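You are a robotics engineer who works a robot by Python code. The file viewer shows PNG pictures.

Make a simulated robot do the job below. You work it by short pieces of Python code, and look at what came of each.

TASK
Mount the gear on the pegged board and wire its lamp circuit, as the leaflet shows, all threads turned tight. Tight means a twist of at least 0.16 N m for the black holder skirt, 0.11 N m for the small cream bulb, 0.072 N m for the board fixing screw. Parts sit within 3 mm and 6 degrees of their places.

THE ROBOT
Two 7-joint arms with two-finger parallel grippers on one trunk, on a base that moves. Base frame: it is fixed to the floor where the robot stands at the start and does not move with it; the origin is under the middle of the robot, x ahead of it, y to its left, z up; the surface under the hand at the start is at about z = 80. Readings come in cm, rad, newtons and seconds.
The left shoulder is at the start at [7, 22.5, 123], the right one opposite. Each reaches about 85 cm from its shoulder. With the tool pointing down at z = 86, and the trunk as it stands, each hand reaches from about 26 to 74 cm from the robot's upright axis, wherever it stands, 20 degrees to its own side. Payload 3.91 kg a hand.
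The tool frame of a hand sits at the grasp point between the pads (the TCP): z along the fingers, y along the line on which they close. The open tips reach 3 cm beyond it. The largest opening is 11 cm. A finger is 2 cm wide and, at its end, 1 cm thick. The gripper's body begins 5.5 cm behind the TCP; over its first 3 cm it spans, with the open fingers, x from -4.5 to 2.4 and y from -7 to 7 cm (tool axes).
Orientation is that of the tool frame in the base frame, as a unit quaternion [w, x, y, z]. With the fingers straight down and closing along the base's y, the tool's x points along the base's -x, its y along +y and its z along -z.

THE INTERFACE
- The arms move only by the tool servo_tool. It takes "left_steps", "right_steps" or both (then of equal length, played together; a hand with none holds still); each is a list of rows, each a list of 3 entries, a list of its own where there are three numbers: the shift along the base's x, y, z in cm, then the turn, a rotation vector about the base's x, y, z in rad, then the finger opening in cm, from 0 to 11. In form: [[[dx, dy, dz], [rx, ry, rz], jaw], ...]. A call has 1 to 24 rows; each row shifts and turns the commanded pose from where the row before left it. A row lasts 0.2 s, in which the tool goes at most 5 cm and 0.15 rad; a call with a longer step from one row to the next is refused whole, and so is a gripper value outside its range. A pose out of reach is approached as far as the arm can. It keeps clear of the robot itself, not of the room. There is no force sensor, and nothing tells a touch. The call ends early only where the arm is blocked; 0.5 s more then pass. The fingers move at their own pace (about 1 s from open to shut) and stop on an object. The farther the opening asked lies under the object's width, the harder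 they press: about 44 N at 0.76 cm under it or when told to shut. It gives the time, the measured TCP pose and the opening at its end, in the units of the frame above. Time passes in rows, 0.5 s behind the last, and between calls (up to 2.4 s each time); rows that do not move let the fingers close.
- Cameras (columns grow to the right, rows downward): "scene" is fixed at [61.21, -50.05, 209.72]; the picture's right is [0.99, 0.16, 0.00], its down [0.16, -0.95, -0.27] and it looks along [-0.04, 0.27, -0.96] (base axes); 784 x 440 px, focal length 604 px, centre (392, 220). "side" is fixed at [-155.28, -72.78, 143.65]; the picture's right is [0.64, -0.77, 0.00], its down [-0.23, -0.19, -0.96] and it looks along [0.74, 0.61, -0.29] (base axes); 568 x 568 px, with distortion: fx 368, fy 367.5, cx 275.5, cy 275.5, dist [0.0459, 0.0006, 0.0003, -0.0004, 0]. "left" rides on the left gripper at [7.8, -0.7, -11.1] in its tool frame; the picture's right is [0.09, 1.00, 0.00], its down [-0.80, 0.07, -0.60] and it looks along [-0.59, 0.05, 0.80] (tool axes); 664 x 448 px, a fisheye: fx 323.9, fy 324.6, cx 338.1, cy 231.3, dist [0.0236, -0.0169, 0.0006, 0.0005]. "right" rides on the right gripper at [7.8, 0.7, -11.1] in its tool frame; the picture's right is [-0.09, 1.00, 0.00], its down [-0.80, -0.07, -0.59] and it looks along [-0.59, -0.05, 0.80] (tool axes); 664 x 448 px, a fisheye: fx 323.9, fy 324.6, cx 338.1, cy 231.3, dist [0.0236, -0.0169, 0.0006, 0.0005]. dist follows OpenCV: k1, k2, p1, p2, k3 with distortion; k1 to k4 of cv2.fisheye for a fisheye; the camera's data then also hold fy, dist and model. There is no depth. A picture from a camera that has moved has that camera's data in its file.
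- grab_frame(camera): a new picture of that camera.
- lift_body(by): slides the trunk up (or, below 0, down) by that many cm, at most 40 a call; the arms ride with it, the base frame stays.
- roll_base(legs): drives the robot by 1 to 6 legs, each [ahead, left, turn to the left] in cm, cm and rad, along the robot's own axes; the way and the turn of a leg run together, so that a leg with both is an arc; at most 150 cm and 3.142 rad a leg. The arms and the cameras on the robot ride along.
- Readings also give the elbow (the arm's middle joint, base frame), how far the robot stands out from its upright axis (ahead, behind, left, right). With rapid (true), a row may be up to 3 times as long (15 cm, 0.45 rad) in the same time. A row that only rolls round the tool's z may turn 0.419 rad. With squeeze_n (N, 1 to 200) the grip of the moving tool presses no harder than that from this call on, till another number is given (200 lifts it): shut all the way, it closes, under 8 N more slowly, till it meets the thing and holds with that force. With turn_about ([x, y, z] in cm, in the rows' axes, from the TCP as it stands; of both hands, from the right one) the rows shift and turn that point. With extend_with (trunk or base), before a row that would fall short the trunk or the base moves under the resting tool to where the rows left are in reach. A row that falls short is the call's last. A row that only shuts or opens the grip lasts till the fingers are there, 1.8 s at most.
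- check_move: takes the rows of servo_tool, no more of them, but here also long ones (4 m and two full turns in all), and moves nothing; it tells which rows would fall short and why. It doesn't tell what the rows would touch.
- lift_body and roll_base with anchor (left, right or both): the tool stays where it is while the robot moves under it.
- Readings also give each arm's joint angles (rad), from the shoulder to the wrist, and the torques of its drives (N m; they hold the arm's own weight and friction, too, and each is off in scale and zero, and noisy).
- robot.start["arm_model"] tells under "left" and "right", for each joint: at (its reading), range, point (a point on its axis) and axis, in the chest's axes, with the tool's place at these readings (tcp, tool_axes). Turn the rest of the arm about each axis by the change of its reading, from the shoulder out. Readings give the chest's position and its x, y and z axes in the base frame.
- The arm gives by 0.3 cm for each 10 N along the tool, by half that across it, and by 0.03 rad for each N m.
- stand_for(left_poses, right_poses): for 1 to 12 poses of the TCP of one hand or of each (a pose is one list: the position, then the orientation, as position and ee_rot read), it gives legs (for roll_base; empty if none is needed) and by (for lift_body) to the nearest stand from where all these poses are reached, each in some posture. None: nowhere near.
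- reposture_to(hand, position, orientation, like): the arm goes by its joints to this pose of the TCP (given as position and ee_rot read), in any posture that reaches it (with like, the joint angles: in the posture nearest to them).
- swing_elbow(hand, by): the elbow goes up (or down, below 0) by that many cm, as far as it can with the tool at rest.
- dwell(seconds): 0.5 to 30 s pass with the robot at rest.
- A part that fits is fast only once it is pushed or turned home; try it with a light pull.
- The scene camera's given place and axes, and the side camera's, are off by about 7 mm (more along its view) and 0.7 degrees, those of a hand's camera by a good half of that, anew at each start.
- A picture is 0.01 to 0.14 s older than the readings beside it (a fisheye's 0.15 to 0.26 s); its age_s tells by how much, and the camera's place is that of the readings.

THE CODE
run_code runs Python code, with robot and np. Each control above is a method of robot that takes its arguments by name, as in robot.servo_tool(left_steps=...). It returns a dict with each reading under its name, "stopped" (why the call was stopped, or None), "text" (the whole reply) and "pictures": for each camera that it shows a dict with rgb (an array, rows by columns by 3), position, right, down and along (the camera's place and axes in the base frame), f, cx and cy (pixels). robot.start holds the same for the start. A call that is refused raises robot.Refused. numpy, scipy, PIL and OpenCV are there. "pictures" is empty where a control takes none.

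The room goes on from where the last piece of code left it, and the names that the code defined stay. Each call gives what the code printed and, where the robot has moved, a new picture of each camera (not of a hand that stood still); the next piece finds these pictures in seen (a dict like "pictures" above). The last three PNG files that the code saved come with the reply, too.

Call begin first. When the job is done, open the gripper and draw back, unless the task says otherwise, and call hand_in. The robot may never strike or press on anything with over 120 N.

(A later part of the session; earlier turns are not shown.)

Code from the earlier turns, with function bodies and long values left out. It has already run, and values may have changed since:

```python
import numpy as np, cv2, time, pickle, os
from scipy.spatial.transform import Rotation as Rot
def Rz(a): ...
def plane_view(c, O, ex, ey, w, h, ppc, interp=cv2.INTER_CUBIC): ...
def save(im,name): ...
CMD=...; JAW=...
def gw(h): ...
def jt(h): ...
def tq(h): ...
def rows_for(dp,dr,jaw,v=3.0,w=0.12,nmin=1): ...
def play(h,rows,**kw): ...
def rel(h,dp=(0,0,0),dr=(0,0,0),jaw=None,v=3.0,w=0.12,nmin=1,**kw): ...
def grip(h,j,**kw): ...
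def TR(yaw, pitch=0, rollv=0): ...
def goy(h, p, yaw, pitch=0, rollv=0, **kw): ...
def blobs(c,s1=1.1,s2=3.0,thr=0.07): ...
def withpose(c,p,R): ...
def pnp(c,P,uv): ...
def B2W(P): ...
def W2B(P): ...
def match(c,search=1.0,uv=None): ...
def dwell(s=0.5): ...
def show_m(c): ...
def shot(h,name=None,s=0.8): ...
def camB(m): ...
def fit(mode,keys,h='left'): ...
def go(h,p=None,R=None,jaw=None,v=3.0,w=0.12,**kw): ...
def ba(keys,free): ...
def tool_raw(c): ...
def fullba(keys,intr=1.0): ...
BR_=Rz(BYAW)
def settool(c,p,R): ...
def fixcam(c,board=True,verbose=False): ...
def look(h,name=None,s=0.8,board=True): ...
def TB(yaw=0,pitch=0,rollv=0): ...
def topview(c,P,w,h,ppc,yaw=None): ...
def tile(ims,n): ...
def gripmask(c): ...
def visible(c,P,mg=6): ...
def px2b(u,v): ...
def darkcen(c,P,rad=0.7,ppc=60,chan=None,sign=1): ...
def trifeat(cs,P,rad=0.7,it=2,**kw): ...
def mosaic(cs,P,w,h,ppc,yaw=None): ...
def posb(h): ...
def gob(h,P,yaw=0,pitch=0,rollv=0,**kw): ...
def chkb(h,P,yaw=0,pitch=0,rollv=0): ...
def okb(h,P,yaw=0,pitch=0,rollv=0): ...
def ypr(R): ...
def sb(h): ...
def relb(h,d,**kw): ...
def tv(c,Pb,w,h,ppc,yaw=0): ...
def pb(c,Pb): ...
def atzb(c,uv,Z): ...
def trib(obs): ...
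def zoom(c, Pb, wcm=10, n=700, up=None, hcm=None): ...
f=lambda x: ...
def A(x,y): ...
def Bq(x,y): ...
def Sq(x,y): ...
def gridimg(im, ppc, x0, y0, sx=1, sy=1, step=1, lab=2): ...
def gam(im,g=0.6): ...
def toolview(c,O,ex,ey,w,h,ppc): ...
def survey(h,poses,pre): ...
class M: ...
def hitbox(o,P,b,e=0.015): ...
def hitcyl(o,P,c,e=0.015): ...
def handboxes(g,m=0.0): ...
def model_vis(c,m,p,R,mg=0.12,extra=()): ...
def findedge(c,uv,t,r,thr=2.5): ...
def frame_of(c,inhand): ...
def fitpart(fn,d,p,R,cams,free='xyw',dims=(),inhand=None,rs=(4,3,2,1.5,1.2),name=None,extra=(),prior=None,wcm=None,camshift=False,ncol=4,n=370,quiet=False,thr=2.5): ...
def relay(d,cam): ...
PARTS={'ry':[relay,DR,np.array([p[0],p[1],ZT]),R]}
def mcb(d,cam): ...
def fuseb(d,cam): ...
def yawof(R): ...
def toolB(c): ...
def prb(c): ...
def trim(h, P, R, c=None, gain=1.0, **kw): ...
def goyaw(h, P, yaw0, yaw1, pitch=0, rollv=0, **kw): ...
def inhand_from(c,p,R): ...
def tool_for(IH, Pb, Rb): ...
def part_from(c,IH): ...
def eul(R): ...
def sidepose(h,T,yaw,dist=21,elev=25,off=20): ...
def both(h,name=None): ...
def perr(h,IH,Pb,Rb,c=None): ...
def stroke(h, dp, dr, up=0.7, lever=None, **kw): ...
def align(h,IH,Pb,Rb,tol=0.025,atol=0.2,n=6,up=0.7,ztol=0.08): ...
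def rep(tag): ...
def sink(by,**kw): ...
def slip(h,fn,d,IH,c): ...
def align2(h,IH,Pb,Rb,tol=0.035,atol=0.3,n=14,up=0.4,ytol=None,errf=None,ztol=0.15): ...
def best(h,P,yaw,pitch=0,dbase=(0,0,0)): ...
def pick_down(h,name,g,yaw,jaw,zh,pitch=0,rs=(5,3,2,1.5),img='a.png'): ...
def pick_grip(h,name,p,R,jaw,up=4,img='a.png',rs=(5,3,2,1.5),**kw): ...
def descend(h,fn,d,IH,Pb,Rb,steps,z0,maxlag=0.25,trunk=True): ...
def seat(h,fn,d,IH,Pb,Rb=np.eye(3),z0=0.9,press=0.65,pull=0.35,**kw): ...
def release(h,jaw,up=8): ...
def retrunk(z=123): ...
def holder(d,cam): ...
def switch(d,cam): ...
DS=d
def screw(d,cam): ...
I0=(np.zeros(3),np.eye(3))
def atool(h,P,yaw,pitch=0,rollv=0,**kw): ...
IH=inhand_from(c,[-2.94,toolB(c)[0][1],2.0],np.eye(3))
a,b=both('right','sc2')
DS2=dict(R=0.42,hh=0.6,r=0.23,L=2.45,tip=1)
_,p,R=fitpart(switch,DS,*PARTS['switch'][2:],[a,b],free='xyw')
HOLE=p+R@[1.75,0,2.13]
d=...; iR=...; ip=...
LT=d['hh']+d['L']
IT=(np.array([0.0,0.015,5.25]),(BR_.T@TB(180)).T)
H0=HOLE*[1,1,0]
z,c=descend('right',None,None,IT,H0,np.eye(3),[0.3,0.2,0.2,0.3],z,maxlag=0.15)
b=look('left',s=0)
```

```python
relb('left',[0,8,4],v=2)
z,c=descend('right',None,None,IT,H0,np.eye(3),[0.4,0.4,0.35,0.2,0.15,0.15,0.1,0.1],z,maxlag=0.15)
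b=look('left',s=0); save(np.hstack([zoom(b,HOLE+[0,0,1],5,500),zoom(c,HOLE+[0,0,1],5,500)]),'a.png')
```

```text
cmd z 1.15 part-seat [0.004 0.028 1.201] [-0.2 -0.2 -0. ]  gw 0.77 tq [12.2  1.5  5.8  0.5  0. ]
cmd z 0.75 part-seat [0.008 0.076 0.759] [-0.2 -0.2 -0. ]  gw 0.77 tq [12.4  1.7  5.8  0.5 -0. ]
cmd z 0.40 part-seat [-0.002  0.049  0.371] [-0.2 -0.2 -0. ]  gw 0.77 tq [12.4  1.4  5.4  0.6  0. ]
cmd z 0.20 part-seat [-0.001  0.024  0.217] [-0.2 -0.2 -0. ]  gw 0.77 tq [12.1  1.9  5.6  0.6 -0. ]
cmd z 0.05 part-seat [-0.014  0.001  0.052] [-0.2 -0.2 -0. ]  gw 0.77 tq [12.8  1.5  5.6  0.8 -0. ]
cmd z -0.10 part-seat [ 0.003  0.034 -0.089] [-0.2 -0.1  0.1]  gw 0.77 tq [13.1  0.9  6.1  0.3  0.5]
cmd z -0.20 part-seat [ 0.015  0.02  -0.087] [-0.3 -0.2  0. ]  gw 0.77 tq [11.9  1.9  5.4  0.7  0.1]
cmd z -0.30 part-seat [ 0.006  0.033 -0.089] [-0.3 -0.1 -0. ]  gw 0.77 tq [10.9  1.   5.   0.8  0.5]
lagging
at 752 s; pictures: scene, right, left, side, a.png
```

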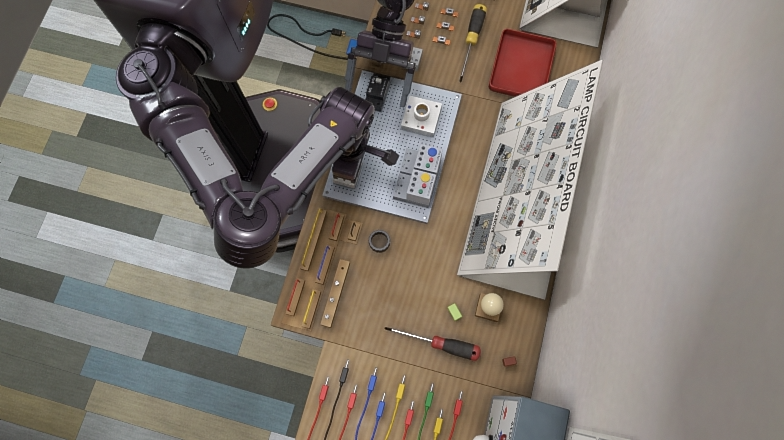

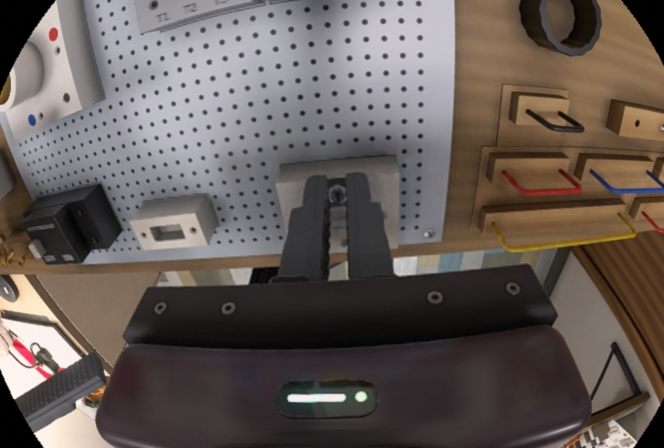

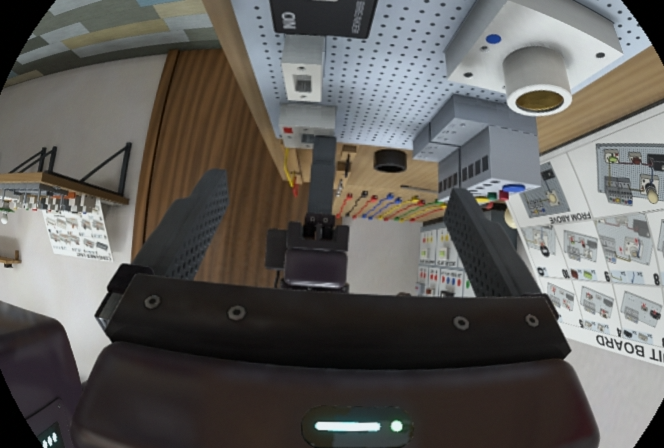

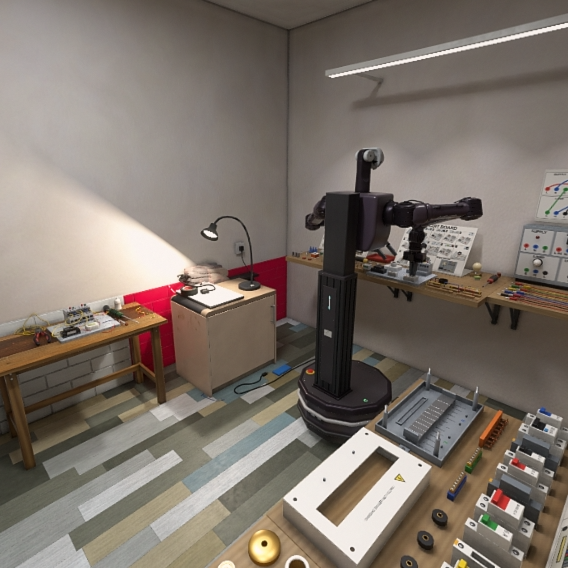

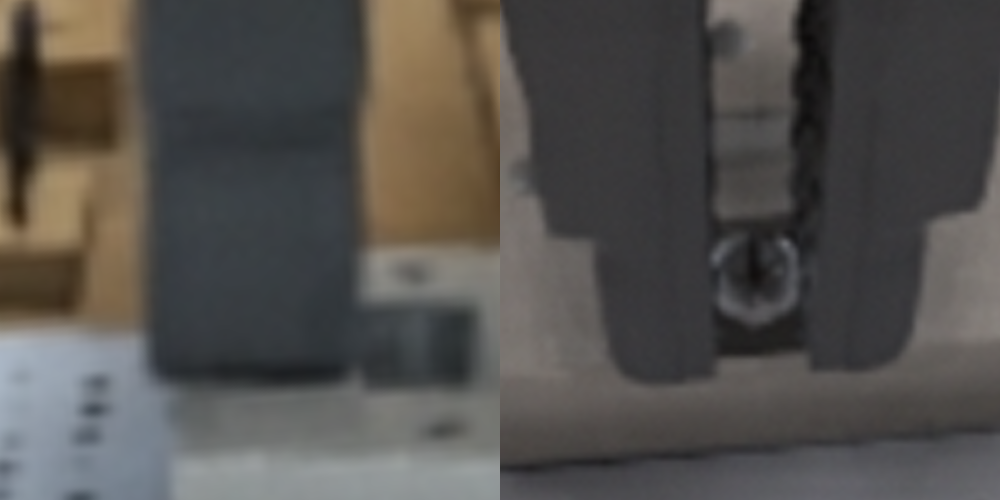

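```python
sink(0.25); grip('right',3.0); relb('right',[0,0,2.0],v=1)
a,b=both('right','sc3'); prb(a)
save(np.hstack([gridimg(plane_view(b,B2W([HOLE[0],HOLE[1],3]),BR_@[-1,0,0],[0,0,-1],4,4,160),160,HOLE[0],3,-1,-1,0.25,0.5),zoom(a,HOLE+[0,0,0.5],4,640)]),'a.png')
```

```text
right tool [-6.244 -9.564  7.282] ypr [179.744  -0.079   0.136] gw 3.02 dots 342
at 755 s; pictures: scene, right, side, a.png
```

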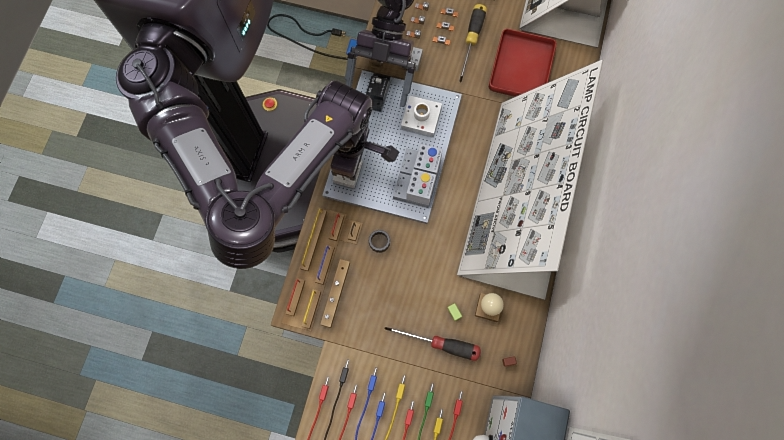

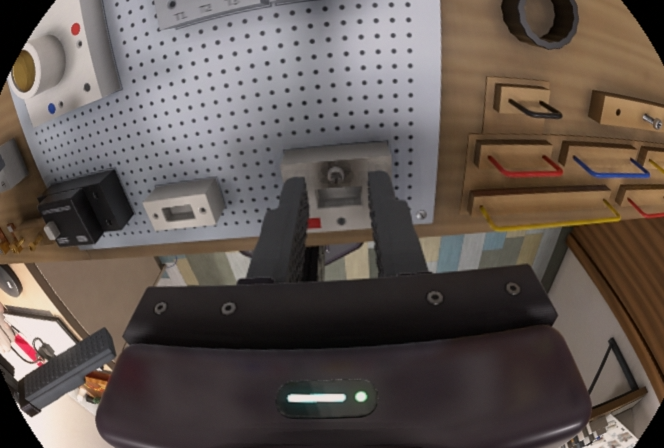

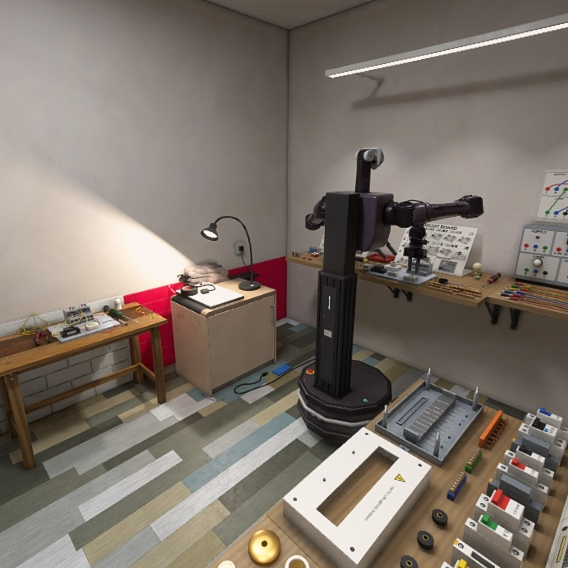

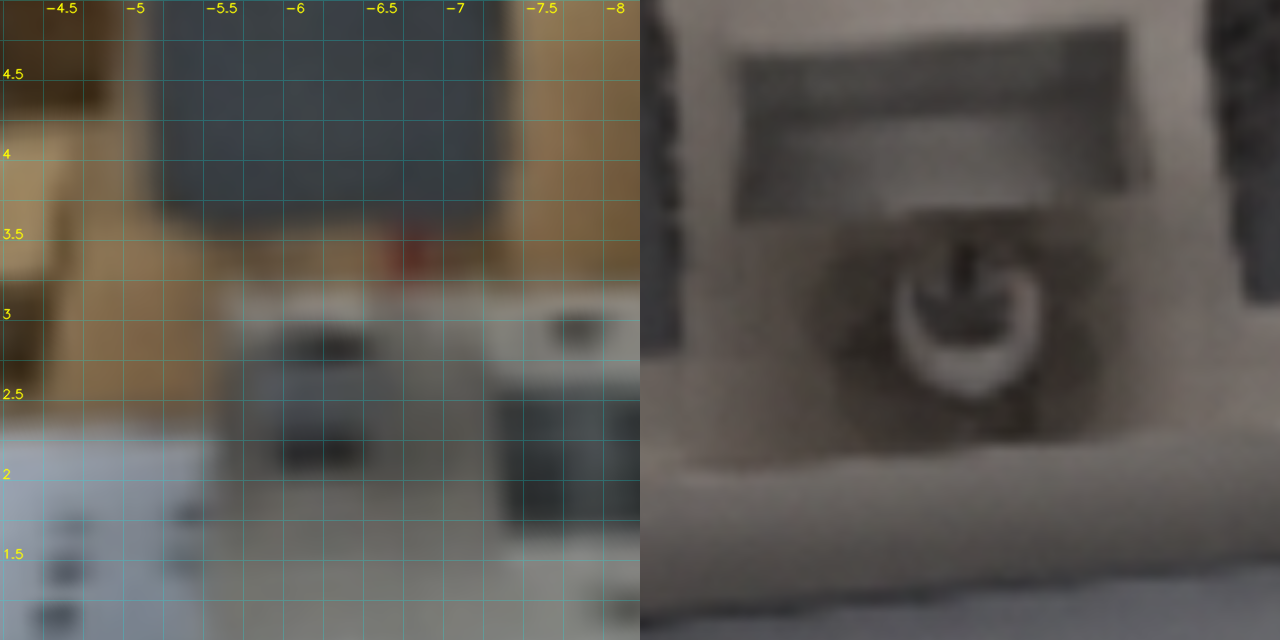

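```python
lib = r'''
def turn(h,deg,dz=0.0,w=0.14,**kw):
    return rel(h,[0,0,dz],[0,0,np.radians(deg)],w=w,**kw)
def t7(h,n=6):
    T=[]
    for i in range(n): dwell(0.5); T.append(tq(h)[6])
    return float(np.mean(T))
'''
open('lib18.py','w').write(lib); exec(lib)
print(jt('right')[6])
for i in range(4):
    turn('right',40); print('ccw',jt('right')[6],tq('right')[6],round(t7('right'),3))
for i in range(3):
    turn('right',-40); print('cw',jt('right')[6],tq('right')[6],round(t7('right'),3))
turn('right',120); sb('right')
```

```text
-0.201
ccw -0.897 -0.03 -0.008
ccw -1.59 -0.03 -0.028
ccw -2.269 -0.07 -0.003
ccw -2.967 -0.08 -0.022
cw -2.276 0.0 -0.033
cw -1.587 -0.08 -0.037
cw -0.887 0.01 -0.028
right B [-6.15  -9.448  7.395] yaw,pitch,roll [-19.686   0.188   0.31 ] gw 3.02 q [ 1.922  0.719 -2.18   2.204 -1.114 -0.002 -2.967] t 789.5
at 789 s; pictures: scene, right, side
```

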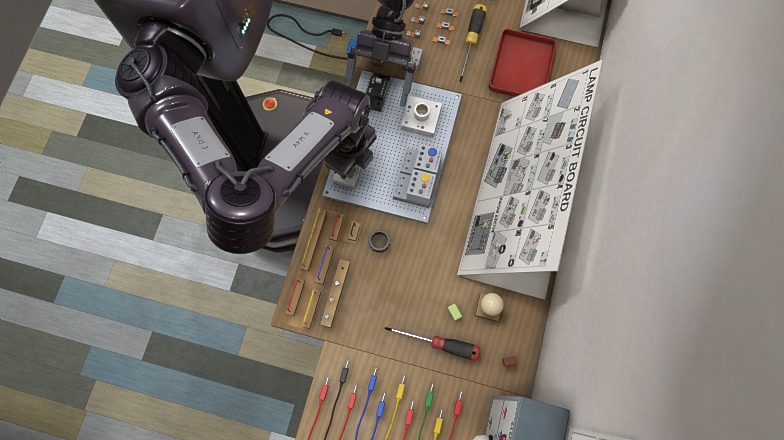

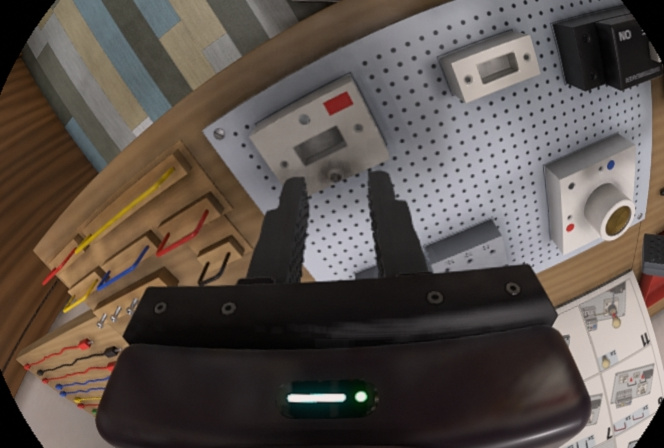

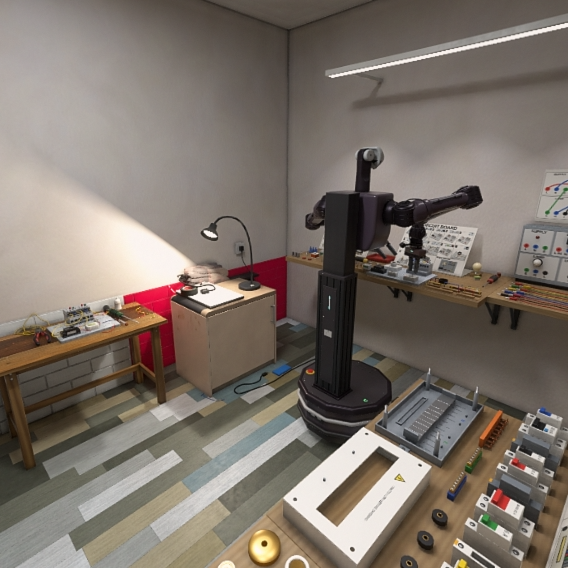

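```python
lib = r'''
def center(h,P,yaw,n=5,up=0.3):
    Rb=BR_.T@TB(yaw); k=0; E=[]
    for i in range(n+2):
        e,a,c,pp=perr(h,I0,P,Rb); E.append(e)
        k=0 if (np.linalg.norm(e)>0.3 or np.linalg.norm(a)>0.02) else k+1; g=1/max(k,1); j=JAW[h]; w=np.array([0,0,-0.04])
        play(h,rows_for(BR_@(e*g+[0,0,up]),BR_@a*g+w,j,1.5)+rows_for([0,0,-up],-w,j,nmin=2))
        if k>=n: break
    print('center',np.round(E,2).tolist())
def state(h,tag='',n=5):
    c=look(h,s=0.5); T=[tq(h)[6]]+[t7(h,1) for i in range(n-1)]
    print(tag,'p',toolB(c)[0],'ypr',np.round(ypr(c['R']),2),'gw',gw(h),'t7 %.3f'%np.mean(T),'tq',np.round(tq(h)[:6],1),'dots',c['nd']); return c,float(np.mean(T))
'''
open('lib19.py','w').write(lib); exec(lib)
AX=np.array([-6.24,-9.51,0])
grip('right',2.0)
center('right',AX+[0,0,6.0],330)
relb('right',[0,0,-0.6],nmin=2); state('right','open')
grip('right',0.0,squeeze_n=15); state('right','gripped')
relb('right',[0,0,-0.12]); state('right','pressed')
for i in range(4):
    turn('right',-80,-0.015); c,T=state('right','turn %d'%i)
    if abs(T+0.025)>0.05: break
```

```text
center [[-0.02, -0.15, -1.26], [0.06, 0.01, 0.11], [-0.01, 0.05, 0.1], [-0.0, 0.02, -0.04], [-0.04, -0.03, 0.01], [-0.11, 0.12, -0.1]]
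open p [-6.187 -9.57   5.453] ypr [-30.05   0.2   -0.01] gw 2.03 t7 -0.016 tq [12.4  1.4  5.4  0.   0.   0.1] dots 304
gripped p [-6.158 -9.601  5.483] ypr [-30.05   0.02   0.21] gw 0.78 t7 -0.020 tq [12.5  1.3  5.4  0.1 -0.   0. ] dots 304
pressed p [-6.162 -9.545  5.41 ] ypr [-30.06  -0.06   0.23] gw 0.78 t7 -0.020 tq [11.3  1.   5.2  0.3  0.2  0.2] dots 303
turn 0 p [-6.279 -9.605  5.405] ypr [-109.97   -0.32   -0.15] gw 0.78 t7 -0.042 tq [12.6  1.   6.4  0.8  0.6  0.2] dots 174
turn 1 p [-6.347 -9.481  5.386] ypr [170.    -0.23  -0.04] gw 0.78 t7 -0.024 tq [13.1  2.2  6.1 -0.5 -0.  -0.7] dots 343
turn 2 p [-6.236 -9.405  5.371] ypr [89.83 -0.24  0.11] gw 0.78 t7 -0.022 tq [12.9  2.9  4.9 -0.4 -1.1 -0.6] dots 161
turn 3 p [-6.143 -9.49   5.341] ypr [10.09 -0.16  0.21] gw 0.78 t7 -0.038 tq [11.   2.   4.6  1.5 -0.5  0.5] dots 253
at 831 s; pictures: scene, right, side
```

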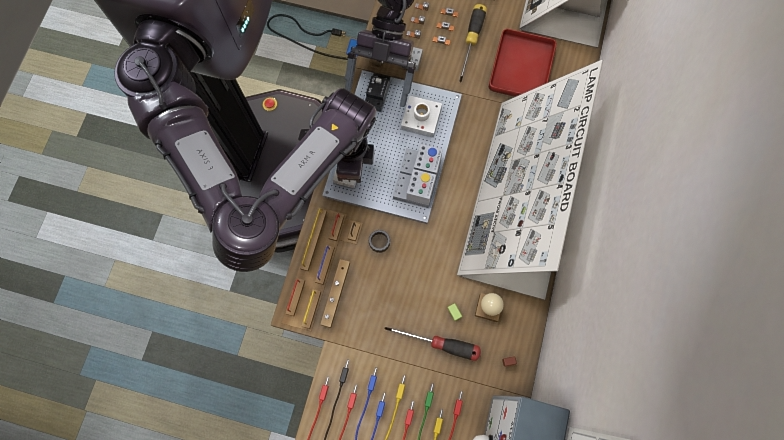

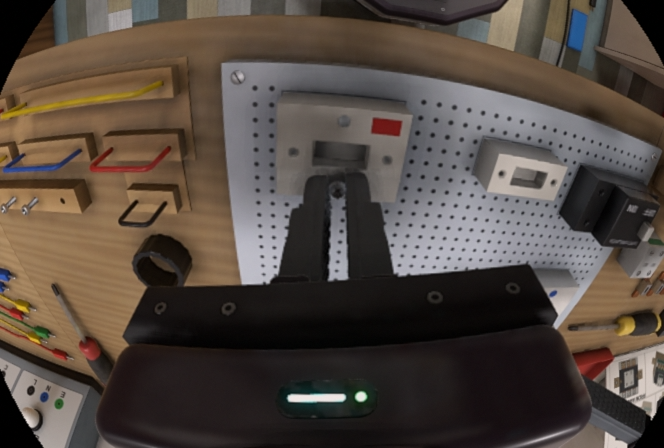

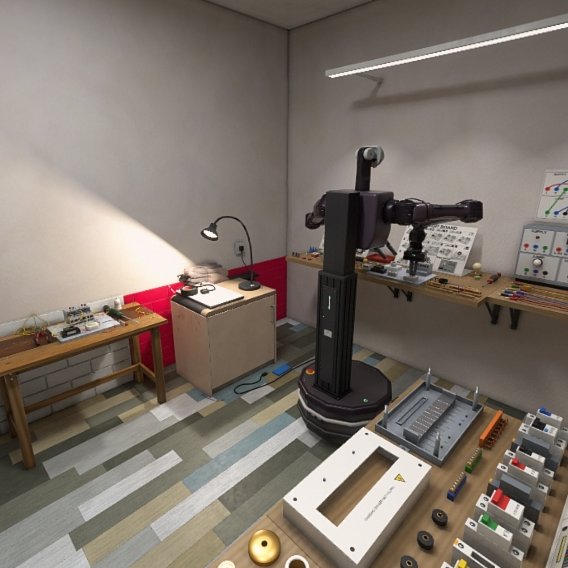

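```python
lib = r'''
T7={'right':-0.023}
def eturn(h,deg,off,dz=0.0,w=0.14):
    # turn about the vertical, carrying the command round the eccentric offset off (board xy); returns the new offset
    n=int(np.ceil(abs(np.radians(deg))/w)); rows=[]
    for i in range(n):
        o2=Rz(deg/n)@off; rows.append([[float(x) for x in BR_@(o2-off)+[0,0,dz/n]],[0,0,float(np.radians(deg/n))],JAW[h]]); off=o2
    r=play(h,rows); return off
def regrip(h,AX,zg,yaw,yaw_now,jaw=2.0,sq=15,tol=0.06,up=0.3):
    grip(h,jaw); relb(h,[0,0,up])
    if abs(yaw-yaw_now)>1: turn(h,yaw-yaw_now)
    c=look(h); relb(h,[0,0,zg-toolB(c)[0][2]],nmin=2); k=0
    for i in range(8):
        c=look(h); e=np.array([AX[0],AX[1],zg])-toolB(c)[0]; k+=1
        if np.linalg.norm(e[:2])<tol and abs(e[2])<0.06: break
        stroke(h,e/(k+1),[0,0,0],0.25)
    grip(h,0.0,squeeze_n=sq); c=look(h); off=(toolB(c)[0]-AX)*[1,1,0]
    print('regrip tries',k,'p',toolB(c)[0],'gw',gw(h)); return off
def drive(h,off,yaw,yaw_end,pitch=0.085,seg=80,lim=0.035,n=4):
    while yaw-yaw_end>1:
        a=min(seg,yaw-yaw_end); off=eturn(h,-a,off,-pitch*a/360); yaw-=a
        c=look(h,s=0.5); T=np.mean([tq(h)[6]]+[t7(h,1) for i in range(n-1)])-T7[h]
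        print('  yaw %d'%yaw,'p',toolB(c)[0],'T %.3f'%T,'gw',gw(h),np.round(tq(h)[[0,4,5]],1))
        if abs(T)>lim: return off,yaw,T
    return off,yaw,T
'''
open('lib20.py','w').write(lib); exec(lib)
yaw=10
for cyc in range(2):
    off=regrip('right',AX,5.30,330,yaw)
    off,yaw,T=drive('right',off,330,10)
    if abs(T)>0.035: break
```

```text
regrip tries 2 p [-6.194 -9.533  5.311] gw 0.76
  yaw 250 p [-6.276 -9.534  5.31 ] T 0.010 gw 0.77 [12.2  0.   0.7]
  yaw 170 p [-6.288 -9.482  5.3  ] T -0.010 gw 0.77 [11.7 -0.3 -0. ]
  yaw 90 p [-6.251 -9.438  5.292] T -0.020 gw 0.77 [12.2  0.4  0.5]
  yaw 10 p [-6.199 -9.489  5.265] T -0.035 gw 0.77 [11.7 -0.5  0.5]
regrip tries 4 p [-6.168 -9.542  5.311] gw 0.77
  yaw 250 p [-6.274 -9.572  5.305] T -0.037 gw 0.77 [12.6  0.6  0.3]
at 891 s; pictures: scene, right, side
```

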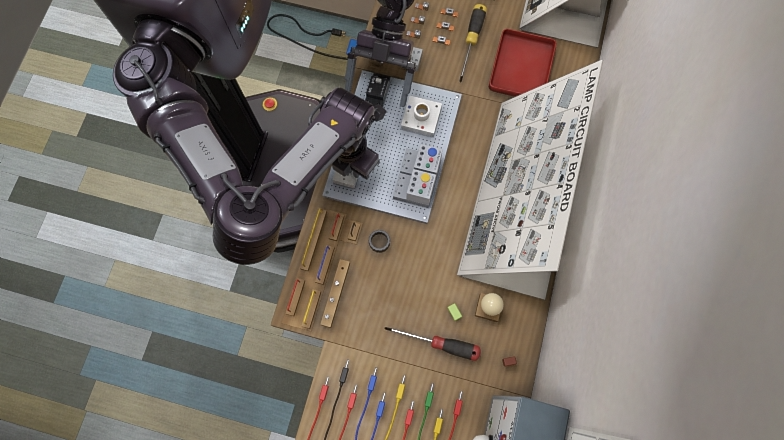

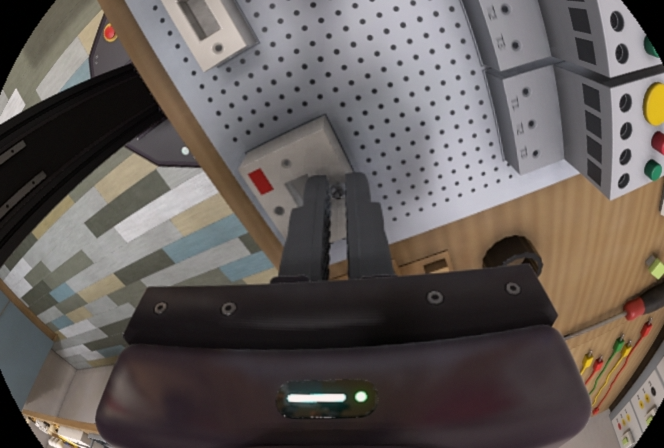

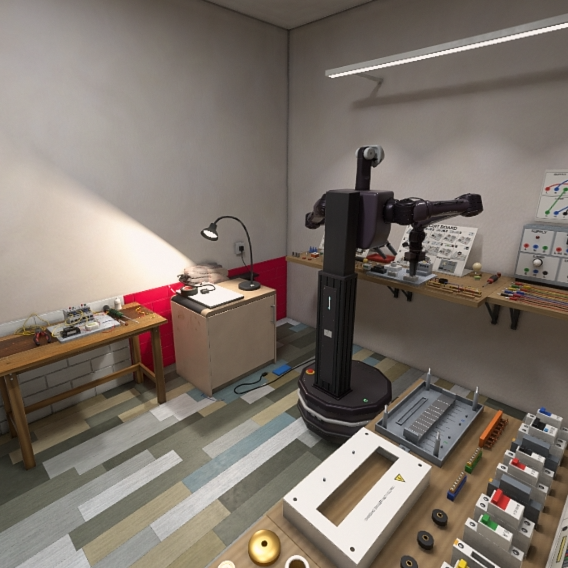

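```python
def headview(c,n=200,w=1.6,z=2.7,g=0.6):
    im=toolview(c,[0,0,toolB(c)[0][2]-z],[0,1,0],[-1,0,0],w,w,n/w).astype(float)
    im=(im-np.percentile(im,1))/(np.percentile(im,99.5)-np.percentile(im,1)); return (255*np.clip(im,0,1)**g).astype(np.uint8)
ims=[headview(look('right'))]
for i in range(6):
    off=eturn('right',-22,off,-0.005); yaw-=22; c=look('right'); ims.append(headview(c)); print(yaw,toolB(c)[0],round(t7('right',8)-T7['right'],3))
save(tile(ims,7),'a.png')
```

```text
228 [-6.284 -9.546  5.298] -0.01
206 [-6.326 -9.517  5.295] -0.003
184 [-6.319 -9.496  5.292] 0.007
162 [-6.314 -9.47   5.286] 0.004
140 [-6.31  -9.449  5.283] 0.008
118 [-6.261 -9.435  5.283] 0.008
at 927 s; pictures: scene, right, side, a.png
```

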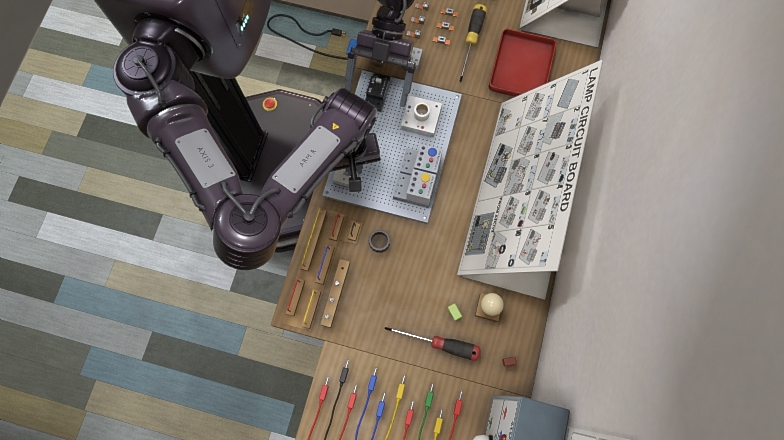

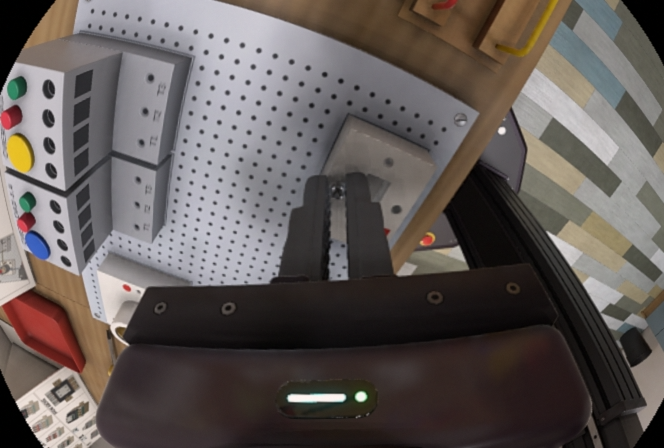

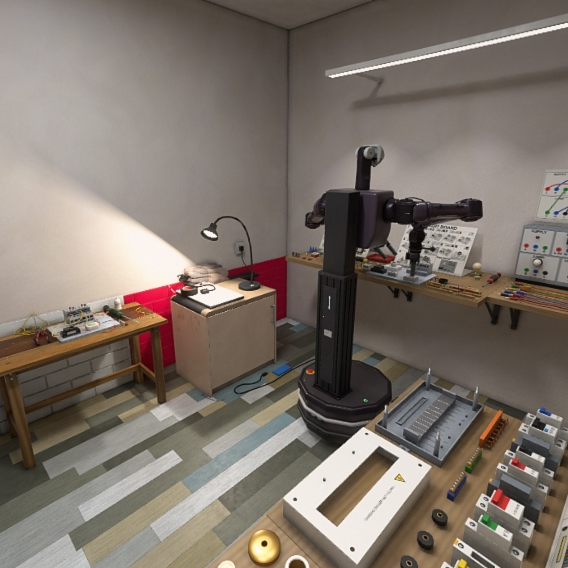

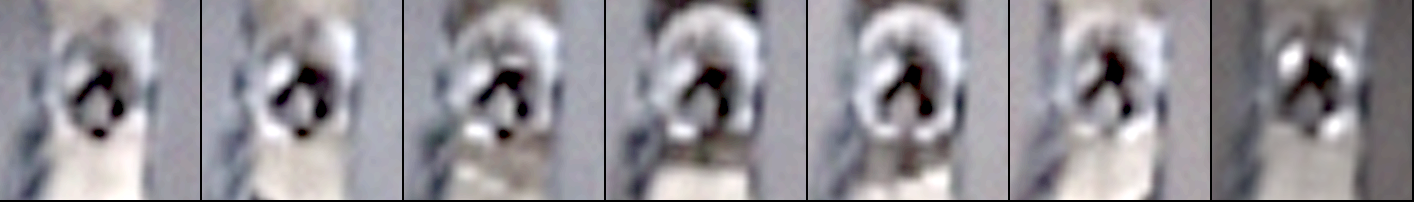

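```python
lib = r'''
def drive(h,off,yaw,yaw_end,pitch=0.065,seg=80,lim=0.035,n=4,ims=None,zh=2.65,verbose=True):
    T=0; out=[]
    while yaw-yaw_end>1:
        a=min(seg,yaw-yaw_end); off=eturn(h,-a,off,-pitch*a/360); yaw-=a
        c=look(h,s=0.5); T=np.mean([tq(h)[6]]+[t7(h,1) for i in range(n-1)])-T7[h]
        if abs(T)>lim: T=t7(h,10)-T7[h]
        if ims is not None: ims.append(headview(c,150,z=zh))
        out.append('%d: z%.3f T%.3f'%(yaw,toolB(c)[0][2],T))
        if T>lim or T<-2*lim: break
    print('  ',' | '.join(out),'gw',gw(h))
    return off,yaw,T
'''
open('lib21.py','w').write(lib); exec(lib)
ims=[]
off,yaw,T=drive('right',off,yaw,10,seg=54,ims=ims)
for cyc in range(3):
    if abs(T)>0.035: break
    off=regrip('right',AX,5.28,330,yaw)
    off,yaw,T=drive('right',off,330,10,seg=40,ims=ims)
save(tile(ims,10),'a.png')
```

```text
64: z5.265 T-0.017 | 10: z5.246 T0.008 gw 0.77
regrip tries 4 p [-6.202 -9.526  5.326] gw 0.75
   290: z5.337 T-0.030 | 250: z5.341 T-0.027 | 210: z5.335 T-0.002 | 170: z5.329 T-0.007 | 130: z5.324 T0.011 | 90: z5.320 T0.006 | 50: z5.298 T0.003 | 10: z5.284 T-0.017 gw 0.74
regrip tries 8 p [-6.221 -9.511  5.29 ] gw 0.72
   290: z5.289 T-0.025 | 250: z5.295 T-0.032 | 210: z5.281 T-0.032 | 170: z5.272 T-0.005 | 130: z5.270 T0.013 | 90: z5.263 T0.030 | 50: z5.252 T-0.022 | 10: z5.261 T-0.005 gw 0.75
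regrip tries 2 p [-6.264 -9.498  5.326] gw 0.75
   290: z5.350 T-0.007 | 250: z5.330 T0.001 | 210: z5.370 T-0.012 | 170: z5.323 T-0.014 | 130: z5.331 T0.011 | 90: z5.348 T-0.009 | 50: z5.338 T-0.024 | 10: z5.349 T-0.014 gw 0.75
at 1089 s; pictures: scene, right, side, a.png
```

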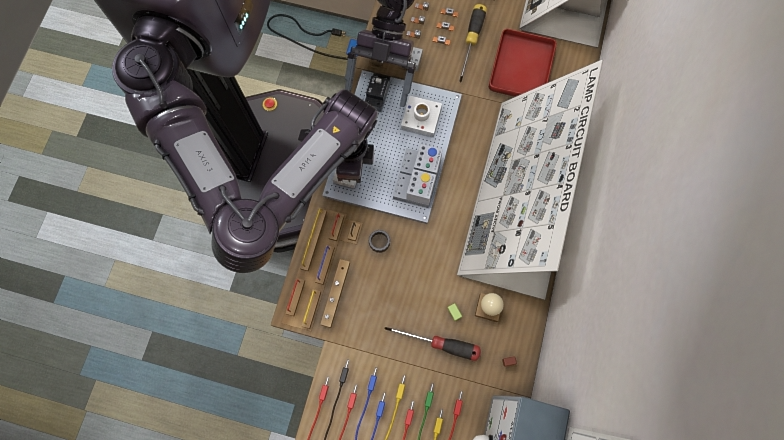

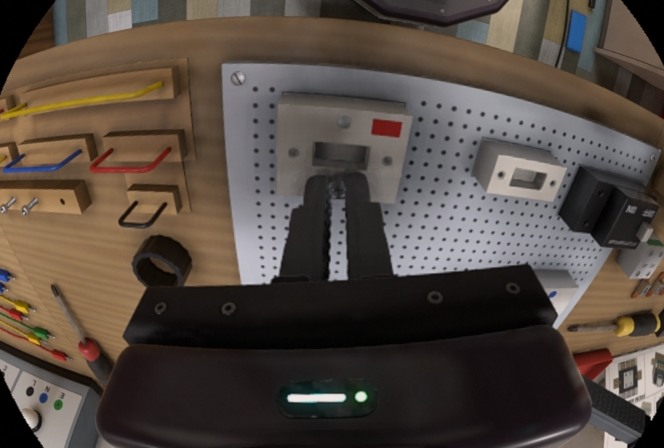

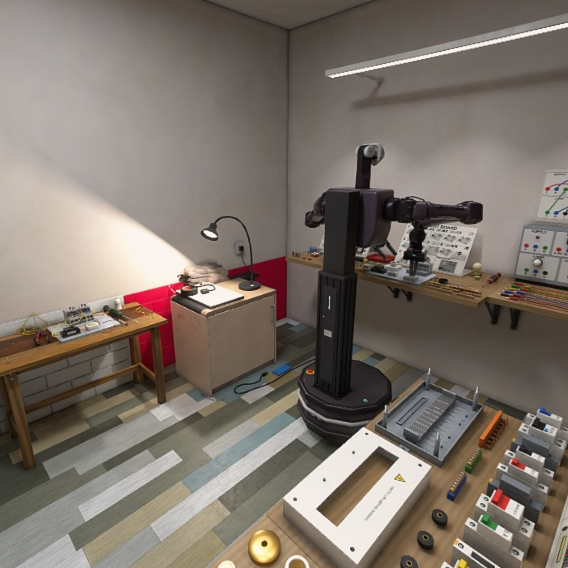

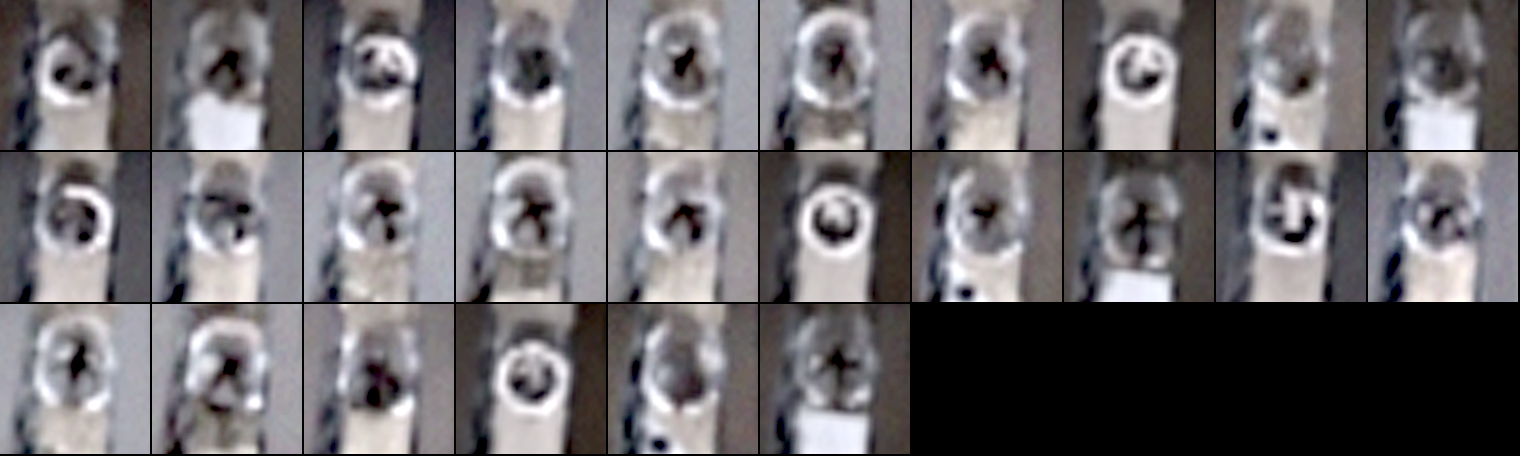

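```python
grip('right',3.0); relb('right',[0,0,3.0],v=1); turn('right',170)
sp=sidepose('left',[AX[0],AX[1],2.5],-100,19,22,off=22); print(sp)
gob('right',[AX[0],AX[1]-5,10],180)
if okb('left',*sp): gob('left',*sp)
a,b=both('right','sc4'); prb(a); prb(b)
save(np.hstack([gridimg(plane_view(b,B2W([AX[0],AX[1],2.5]),BR_@Rz(-10)@[-1,0,0],[0,0,-1],3,3,200),200,0,2.5,-1,-1,0.25,0.5),zoom(a,AX+[0,0,2.5],3,600)]),'a.png')
```

```text
(array([-4.674, -5.253,  7.825]), -100, -46)
right tool [ -6.125 -14.583   9.977] ypr [-179.772   -0.136    0.007] gw 3.05 dots 292
left tool [-4.666 -5.105  7.865] ypr [-100.008  -45.916    0.032] gw 10.99 dots 179
at 1100 s; pictures: scene, right, left, side, a.png
```

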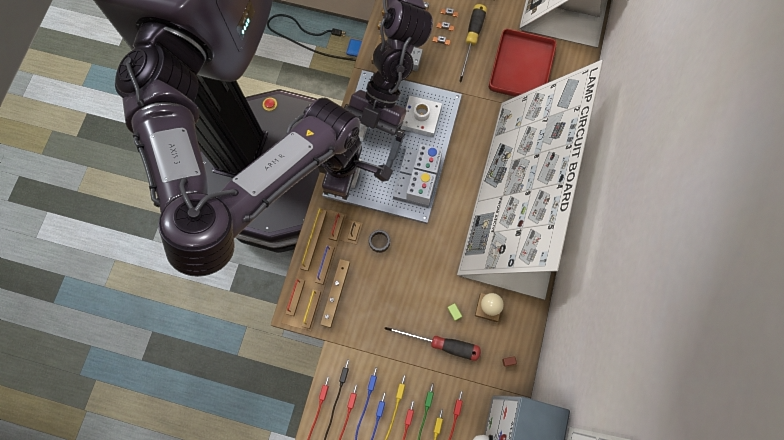

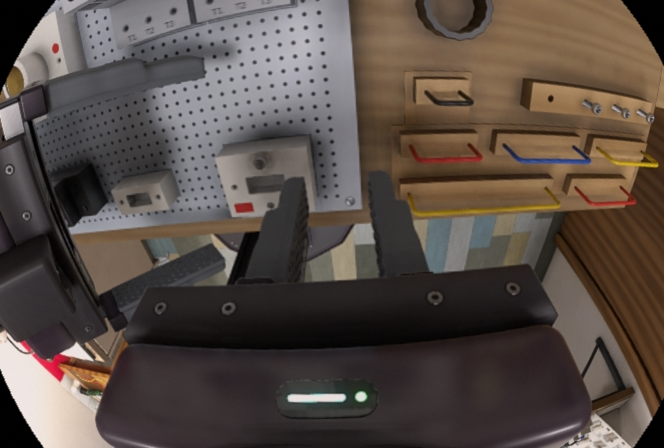

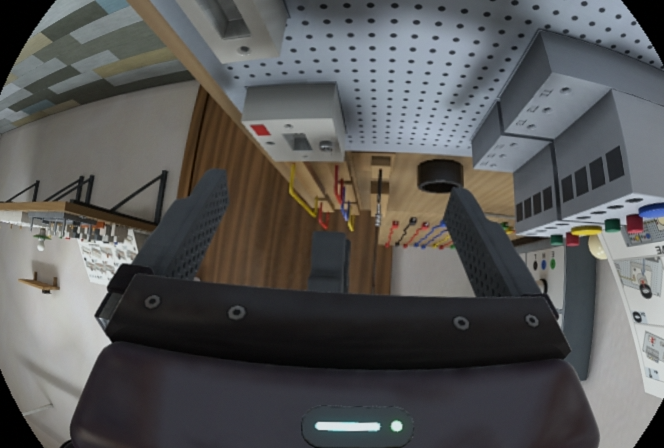

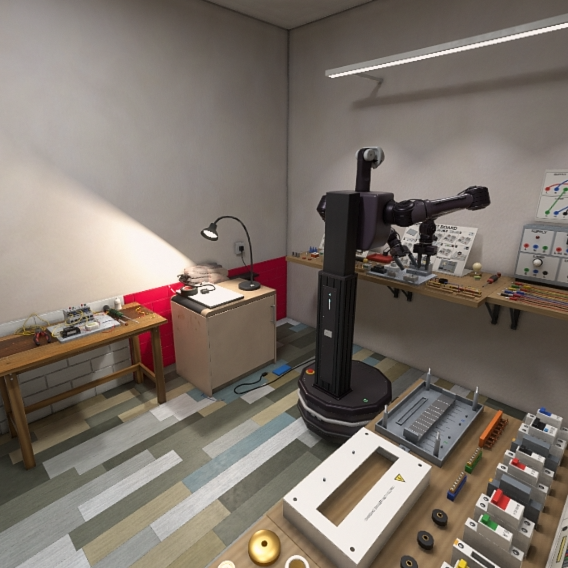

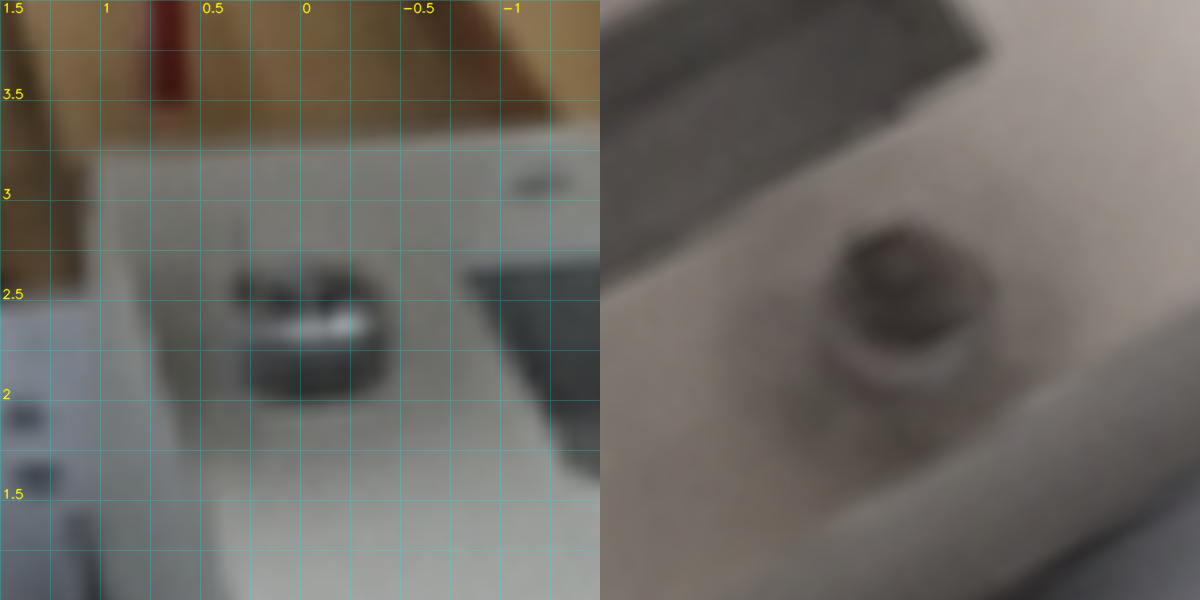

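```python
relb('left',[0,16,8],v=2)
def topshot(AX,zh=2.5,yaw=10,name=None):
    gob('right',np.array([AX[0],AX[1],0])+Rz(yaw)@[3.2,0,0]+[0,0,7.2],yaw,10); c=look('right',name)
    im=tv(c,[AX[0],AX[1],zh],1.6,1.6,200).astype(float); im=(im-np.percentile(im,1))/(np.percentile(im,99.5)-np.percentile(im,1))
    return (255*np.clip(im,0,1)).astype(np.uint8)
gob('right',[AX[0],AX[1]-2,10],90)
im0=topshot(AX); save(im0,'a.png')
```

```text
at 1109 s; pictures: scene, right, left, side, a.png
```

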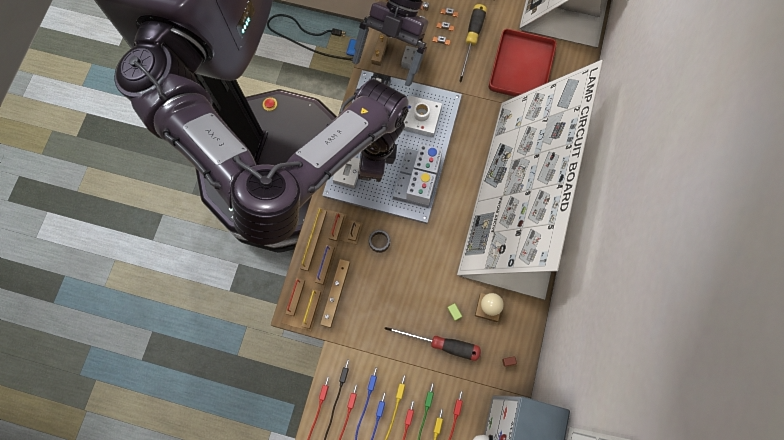

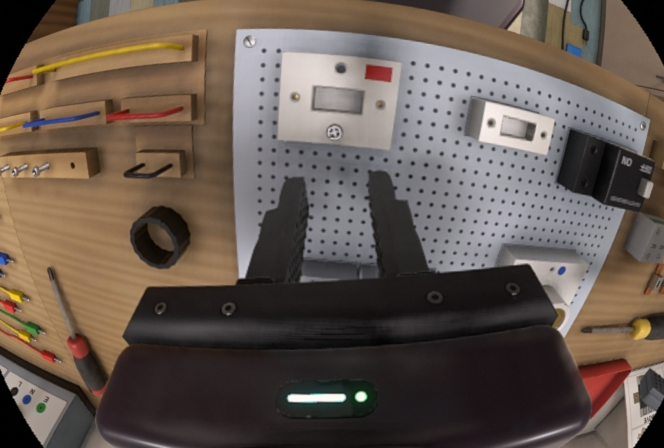

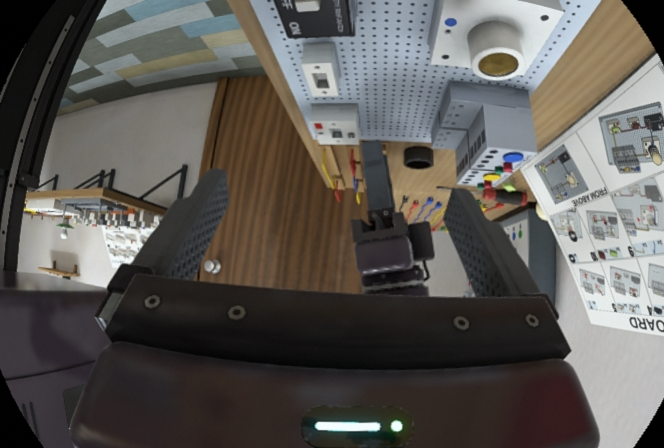

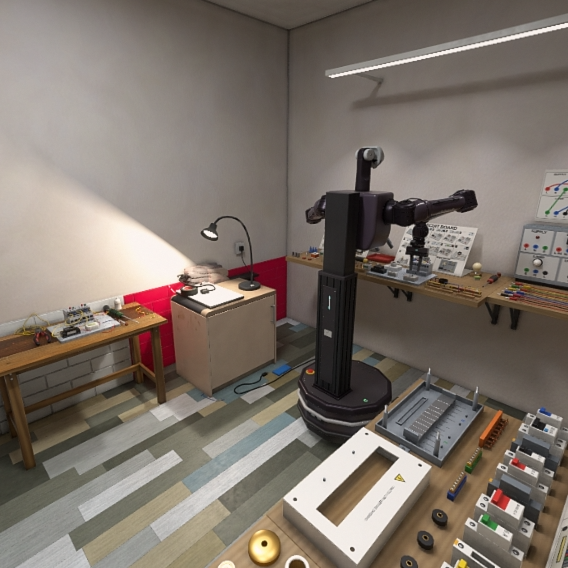

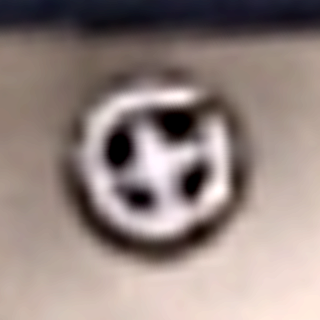

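```python
def crossang(im):
    g=im.astype(float).mean(2); n=g.shape[0]; yy,xx=np.mgrid[:n,:n]; best=None
    for dx in range(-24,25,3):
        for dy in range(-24,25,3):
            X=xx-n/2-dx; Y=-(yy-n/2-dy); r=np.hypot(X,Y)/200; w=np.exp(-((r-0.21)/0.07)**2); z=(w*(g-(g*w).sum()/w.sum())*np.exp(4j*np.arctan2(Y,X))).sum()/w.sum()
            if best is None or abs(z)>abs(best[0]): best=(z,dx,dy)
    return round(float(np.degrees(np.angle(best[0]))/4%90),1),round(abs(best[0]),1),best[1:]
print(crossang(im0))
gob('right',AX+[0,0,6.5],100,jaw=2.0); center('right',AX+[0,0,5.9],180,n=4)
off=regrip('right',AX,5.19,180,180,sq=25); yaw=180
print('base',round(t7('right',8),3))
for i in range(5):
    off=eturn('right',-8,off); yaw-=8; T=[tq('right')[6]]+[t7('right',1) for k in range(5)]; c=look('right',s=0)
    print(yaw,toolB(c)[0],ypr(c['R']),np.round(T,2),gw('right'))
```

```text
(19.2, np.float64(34.2), (-6, 6))
center [[-0.16, -0.06, -0.65], [-0.06, 0.05, 0.05], [0.02, -0.03, -0.08], [0.04, -0.06, 0.1], [0.08, -0.11, 0.02]]
regrip tries 4 p [-6.189 -9.492  5.237] gw 0.74
base -0.029
172 [-6.194 -9.501  5.256] [171.907  -0.158   0.117] [ 0.05 -0.01 -0.03  0.   -0.02 -0.01] 0.74
164 [-6.217 -9.504  5.257] [163.966  -0.003  -0.032] [ 0.03 -0.01  0.01  0.    0.   -0.04] 0.76
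156 [-6.24  -9.508  5.255] [155.821  -0.198  -0.17 ] [ 0.07 -0.03 -0.07  0.04 -0.01 -0.05] 0.78
148 [-6.205 -9.522  5.255] [147.807  -0.159  -0.072] [ 0.03 -0.03  0.   -0.03 -0.06  0.01] 0.77
140 [-6.209 -9.534  5.254] [139.758  -0.044  -0.105] [ 0.06  0.05 -0.07 -0.04  0.01  0.04] 0.72
at 1156 s; pictures: scene, right, side
```

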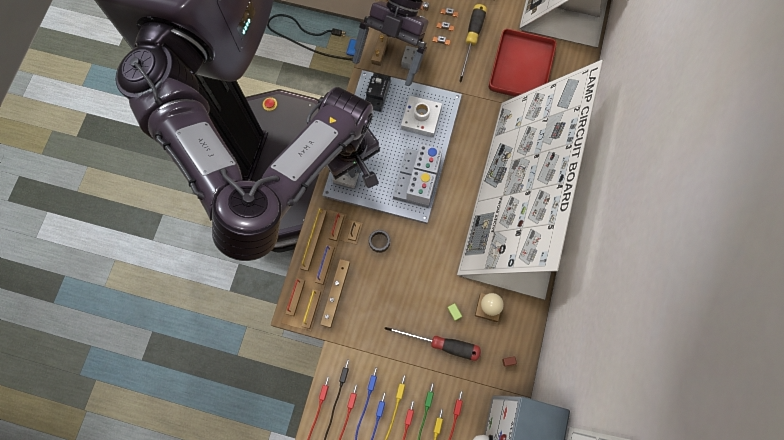

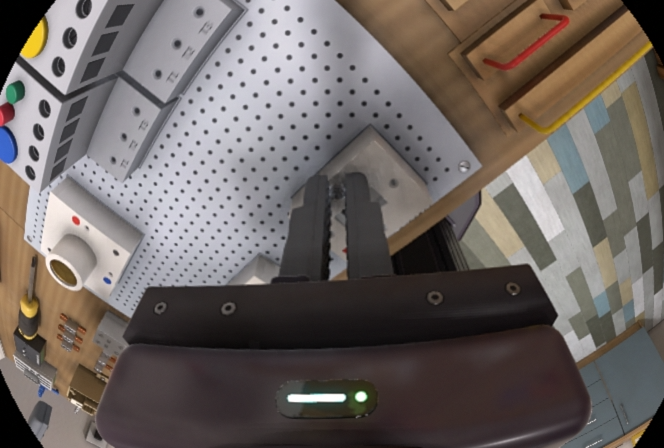

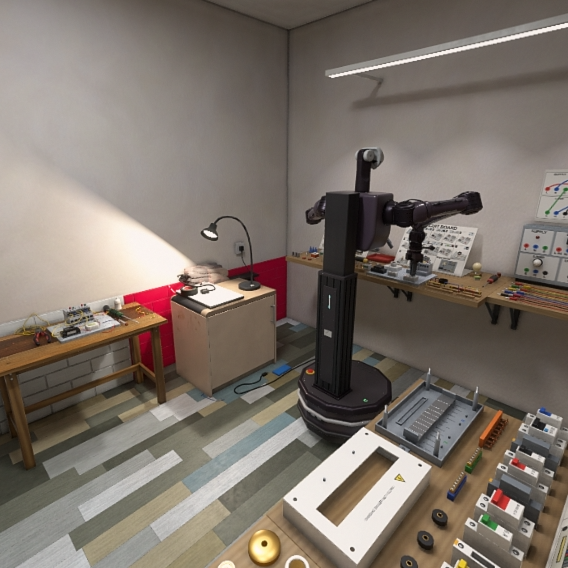

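```python
def fastturn(h,deg):
    z=CMD[h][1][:,2]; 
    try: r=play(h,[[[0,0,0],[0,0,float(np.radians(deg))],JAW[h]]])
    except robot.Refused as e: print('refused',e); r=play(h,rows_for([0,0,0],[0,0,np.radians(deg)],JAW[h],w=0.149))
    return tq(h)[6]
T=[fastturn('right',-16) for i in range(6)]; yaw-=96; print('gripped',np.round(T,2),np.mean(T),gw('right'),toolB(look('right'))[0])
grip('right',2.0); relb('right',[0,0,1]); turn('right',96); yaw+=96
T=[fastturn('right',-16) for i in range(6)]; yaw-=96; print('free',np.round(T,2),np.mean(T))
im1=topshot(AX); print(crossang(im1)); save(np.hstack([im0,im1]),'a.png')
```

```text
gripped [ 0.06  0.04  0.    0.06  0.03 -0.04] 0.024999999999999998 0.72 [-6.295 -9.55   5.256]
free [-0.04  0.01 -0.07 -0.01 -0.07 -0.07] -0.041666666666666664
(20.8, np.float64(39.2), (-3, 3))
at 1171 s; pictures: scene, right, side, a.png
```

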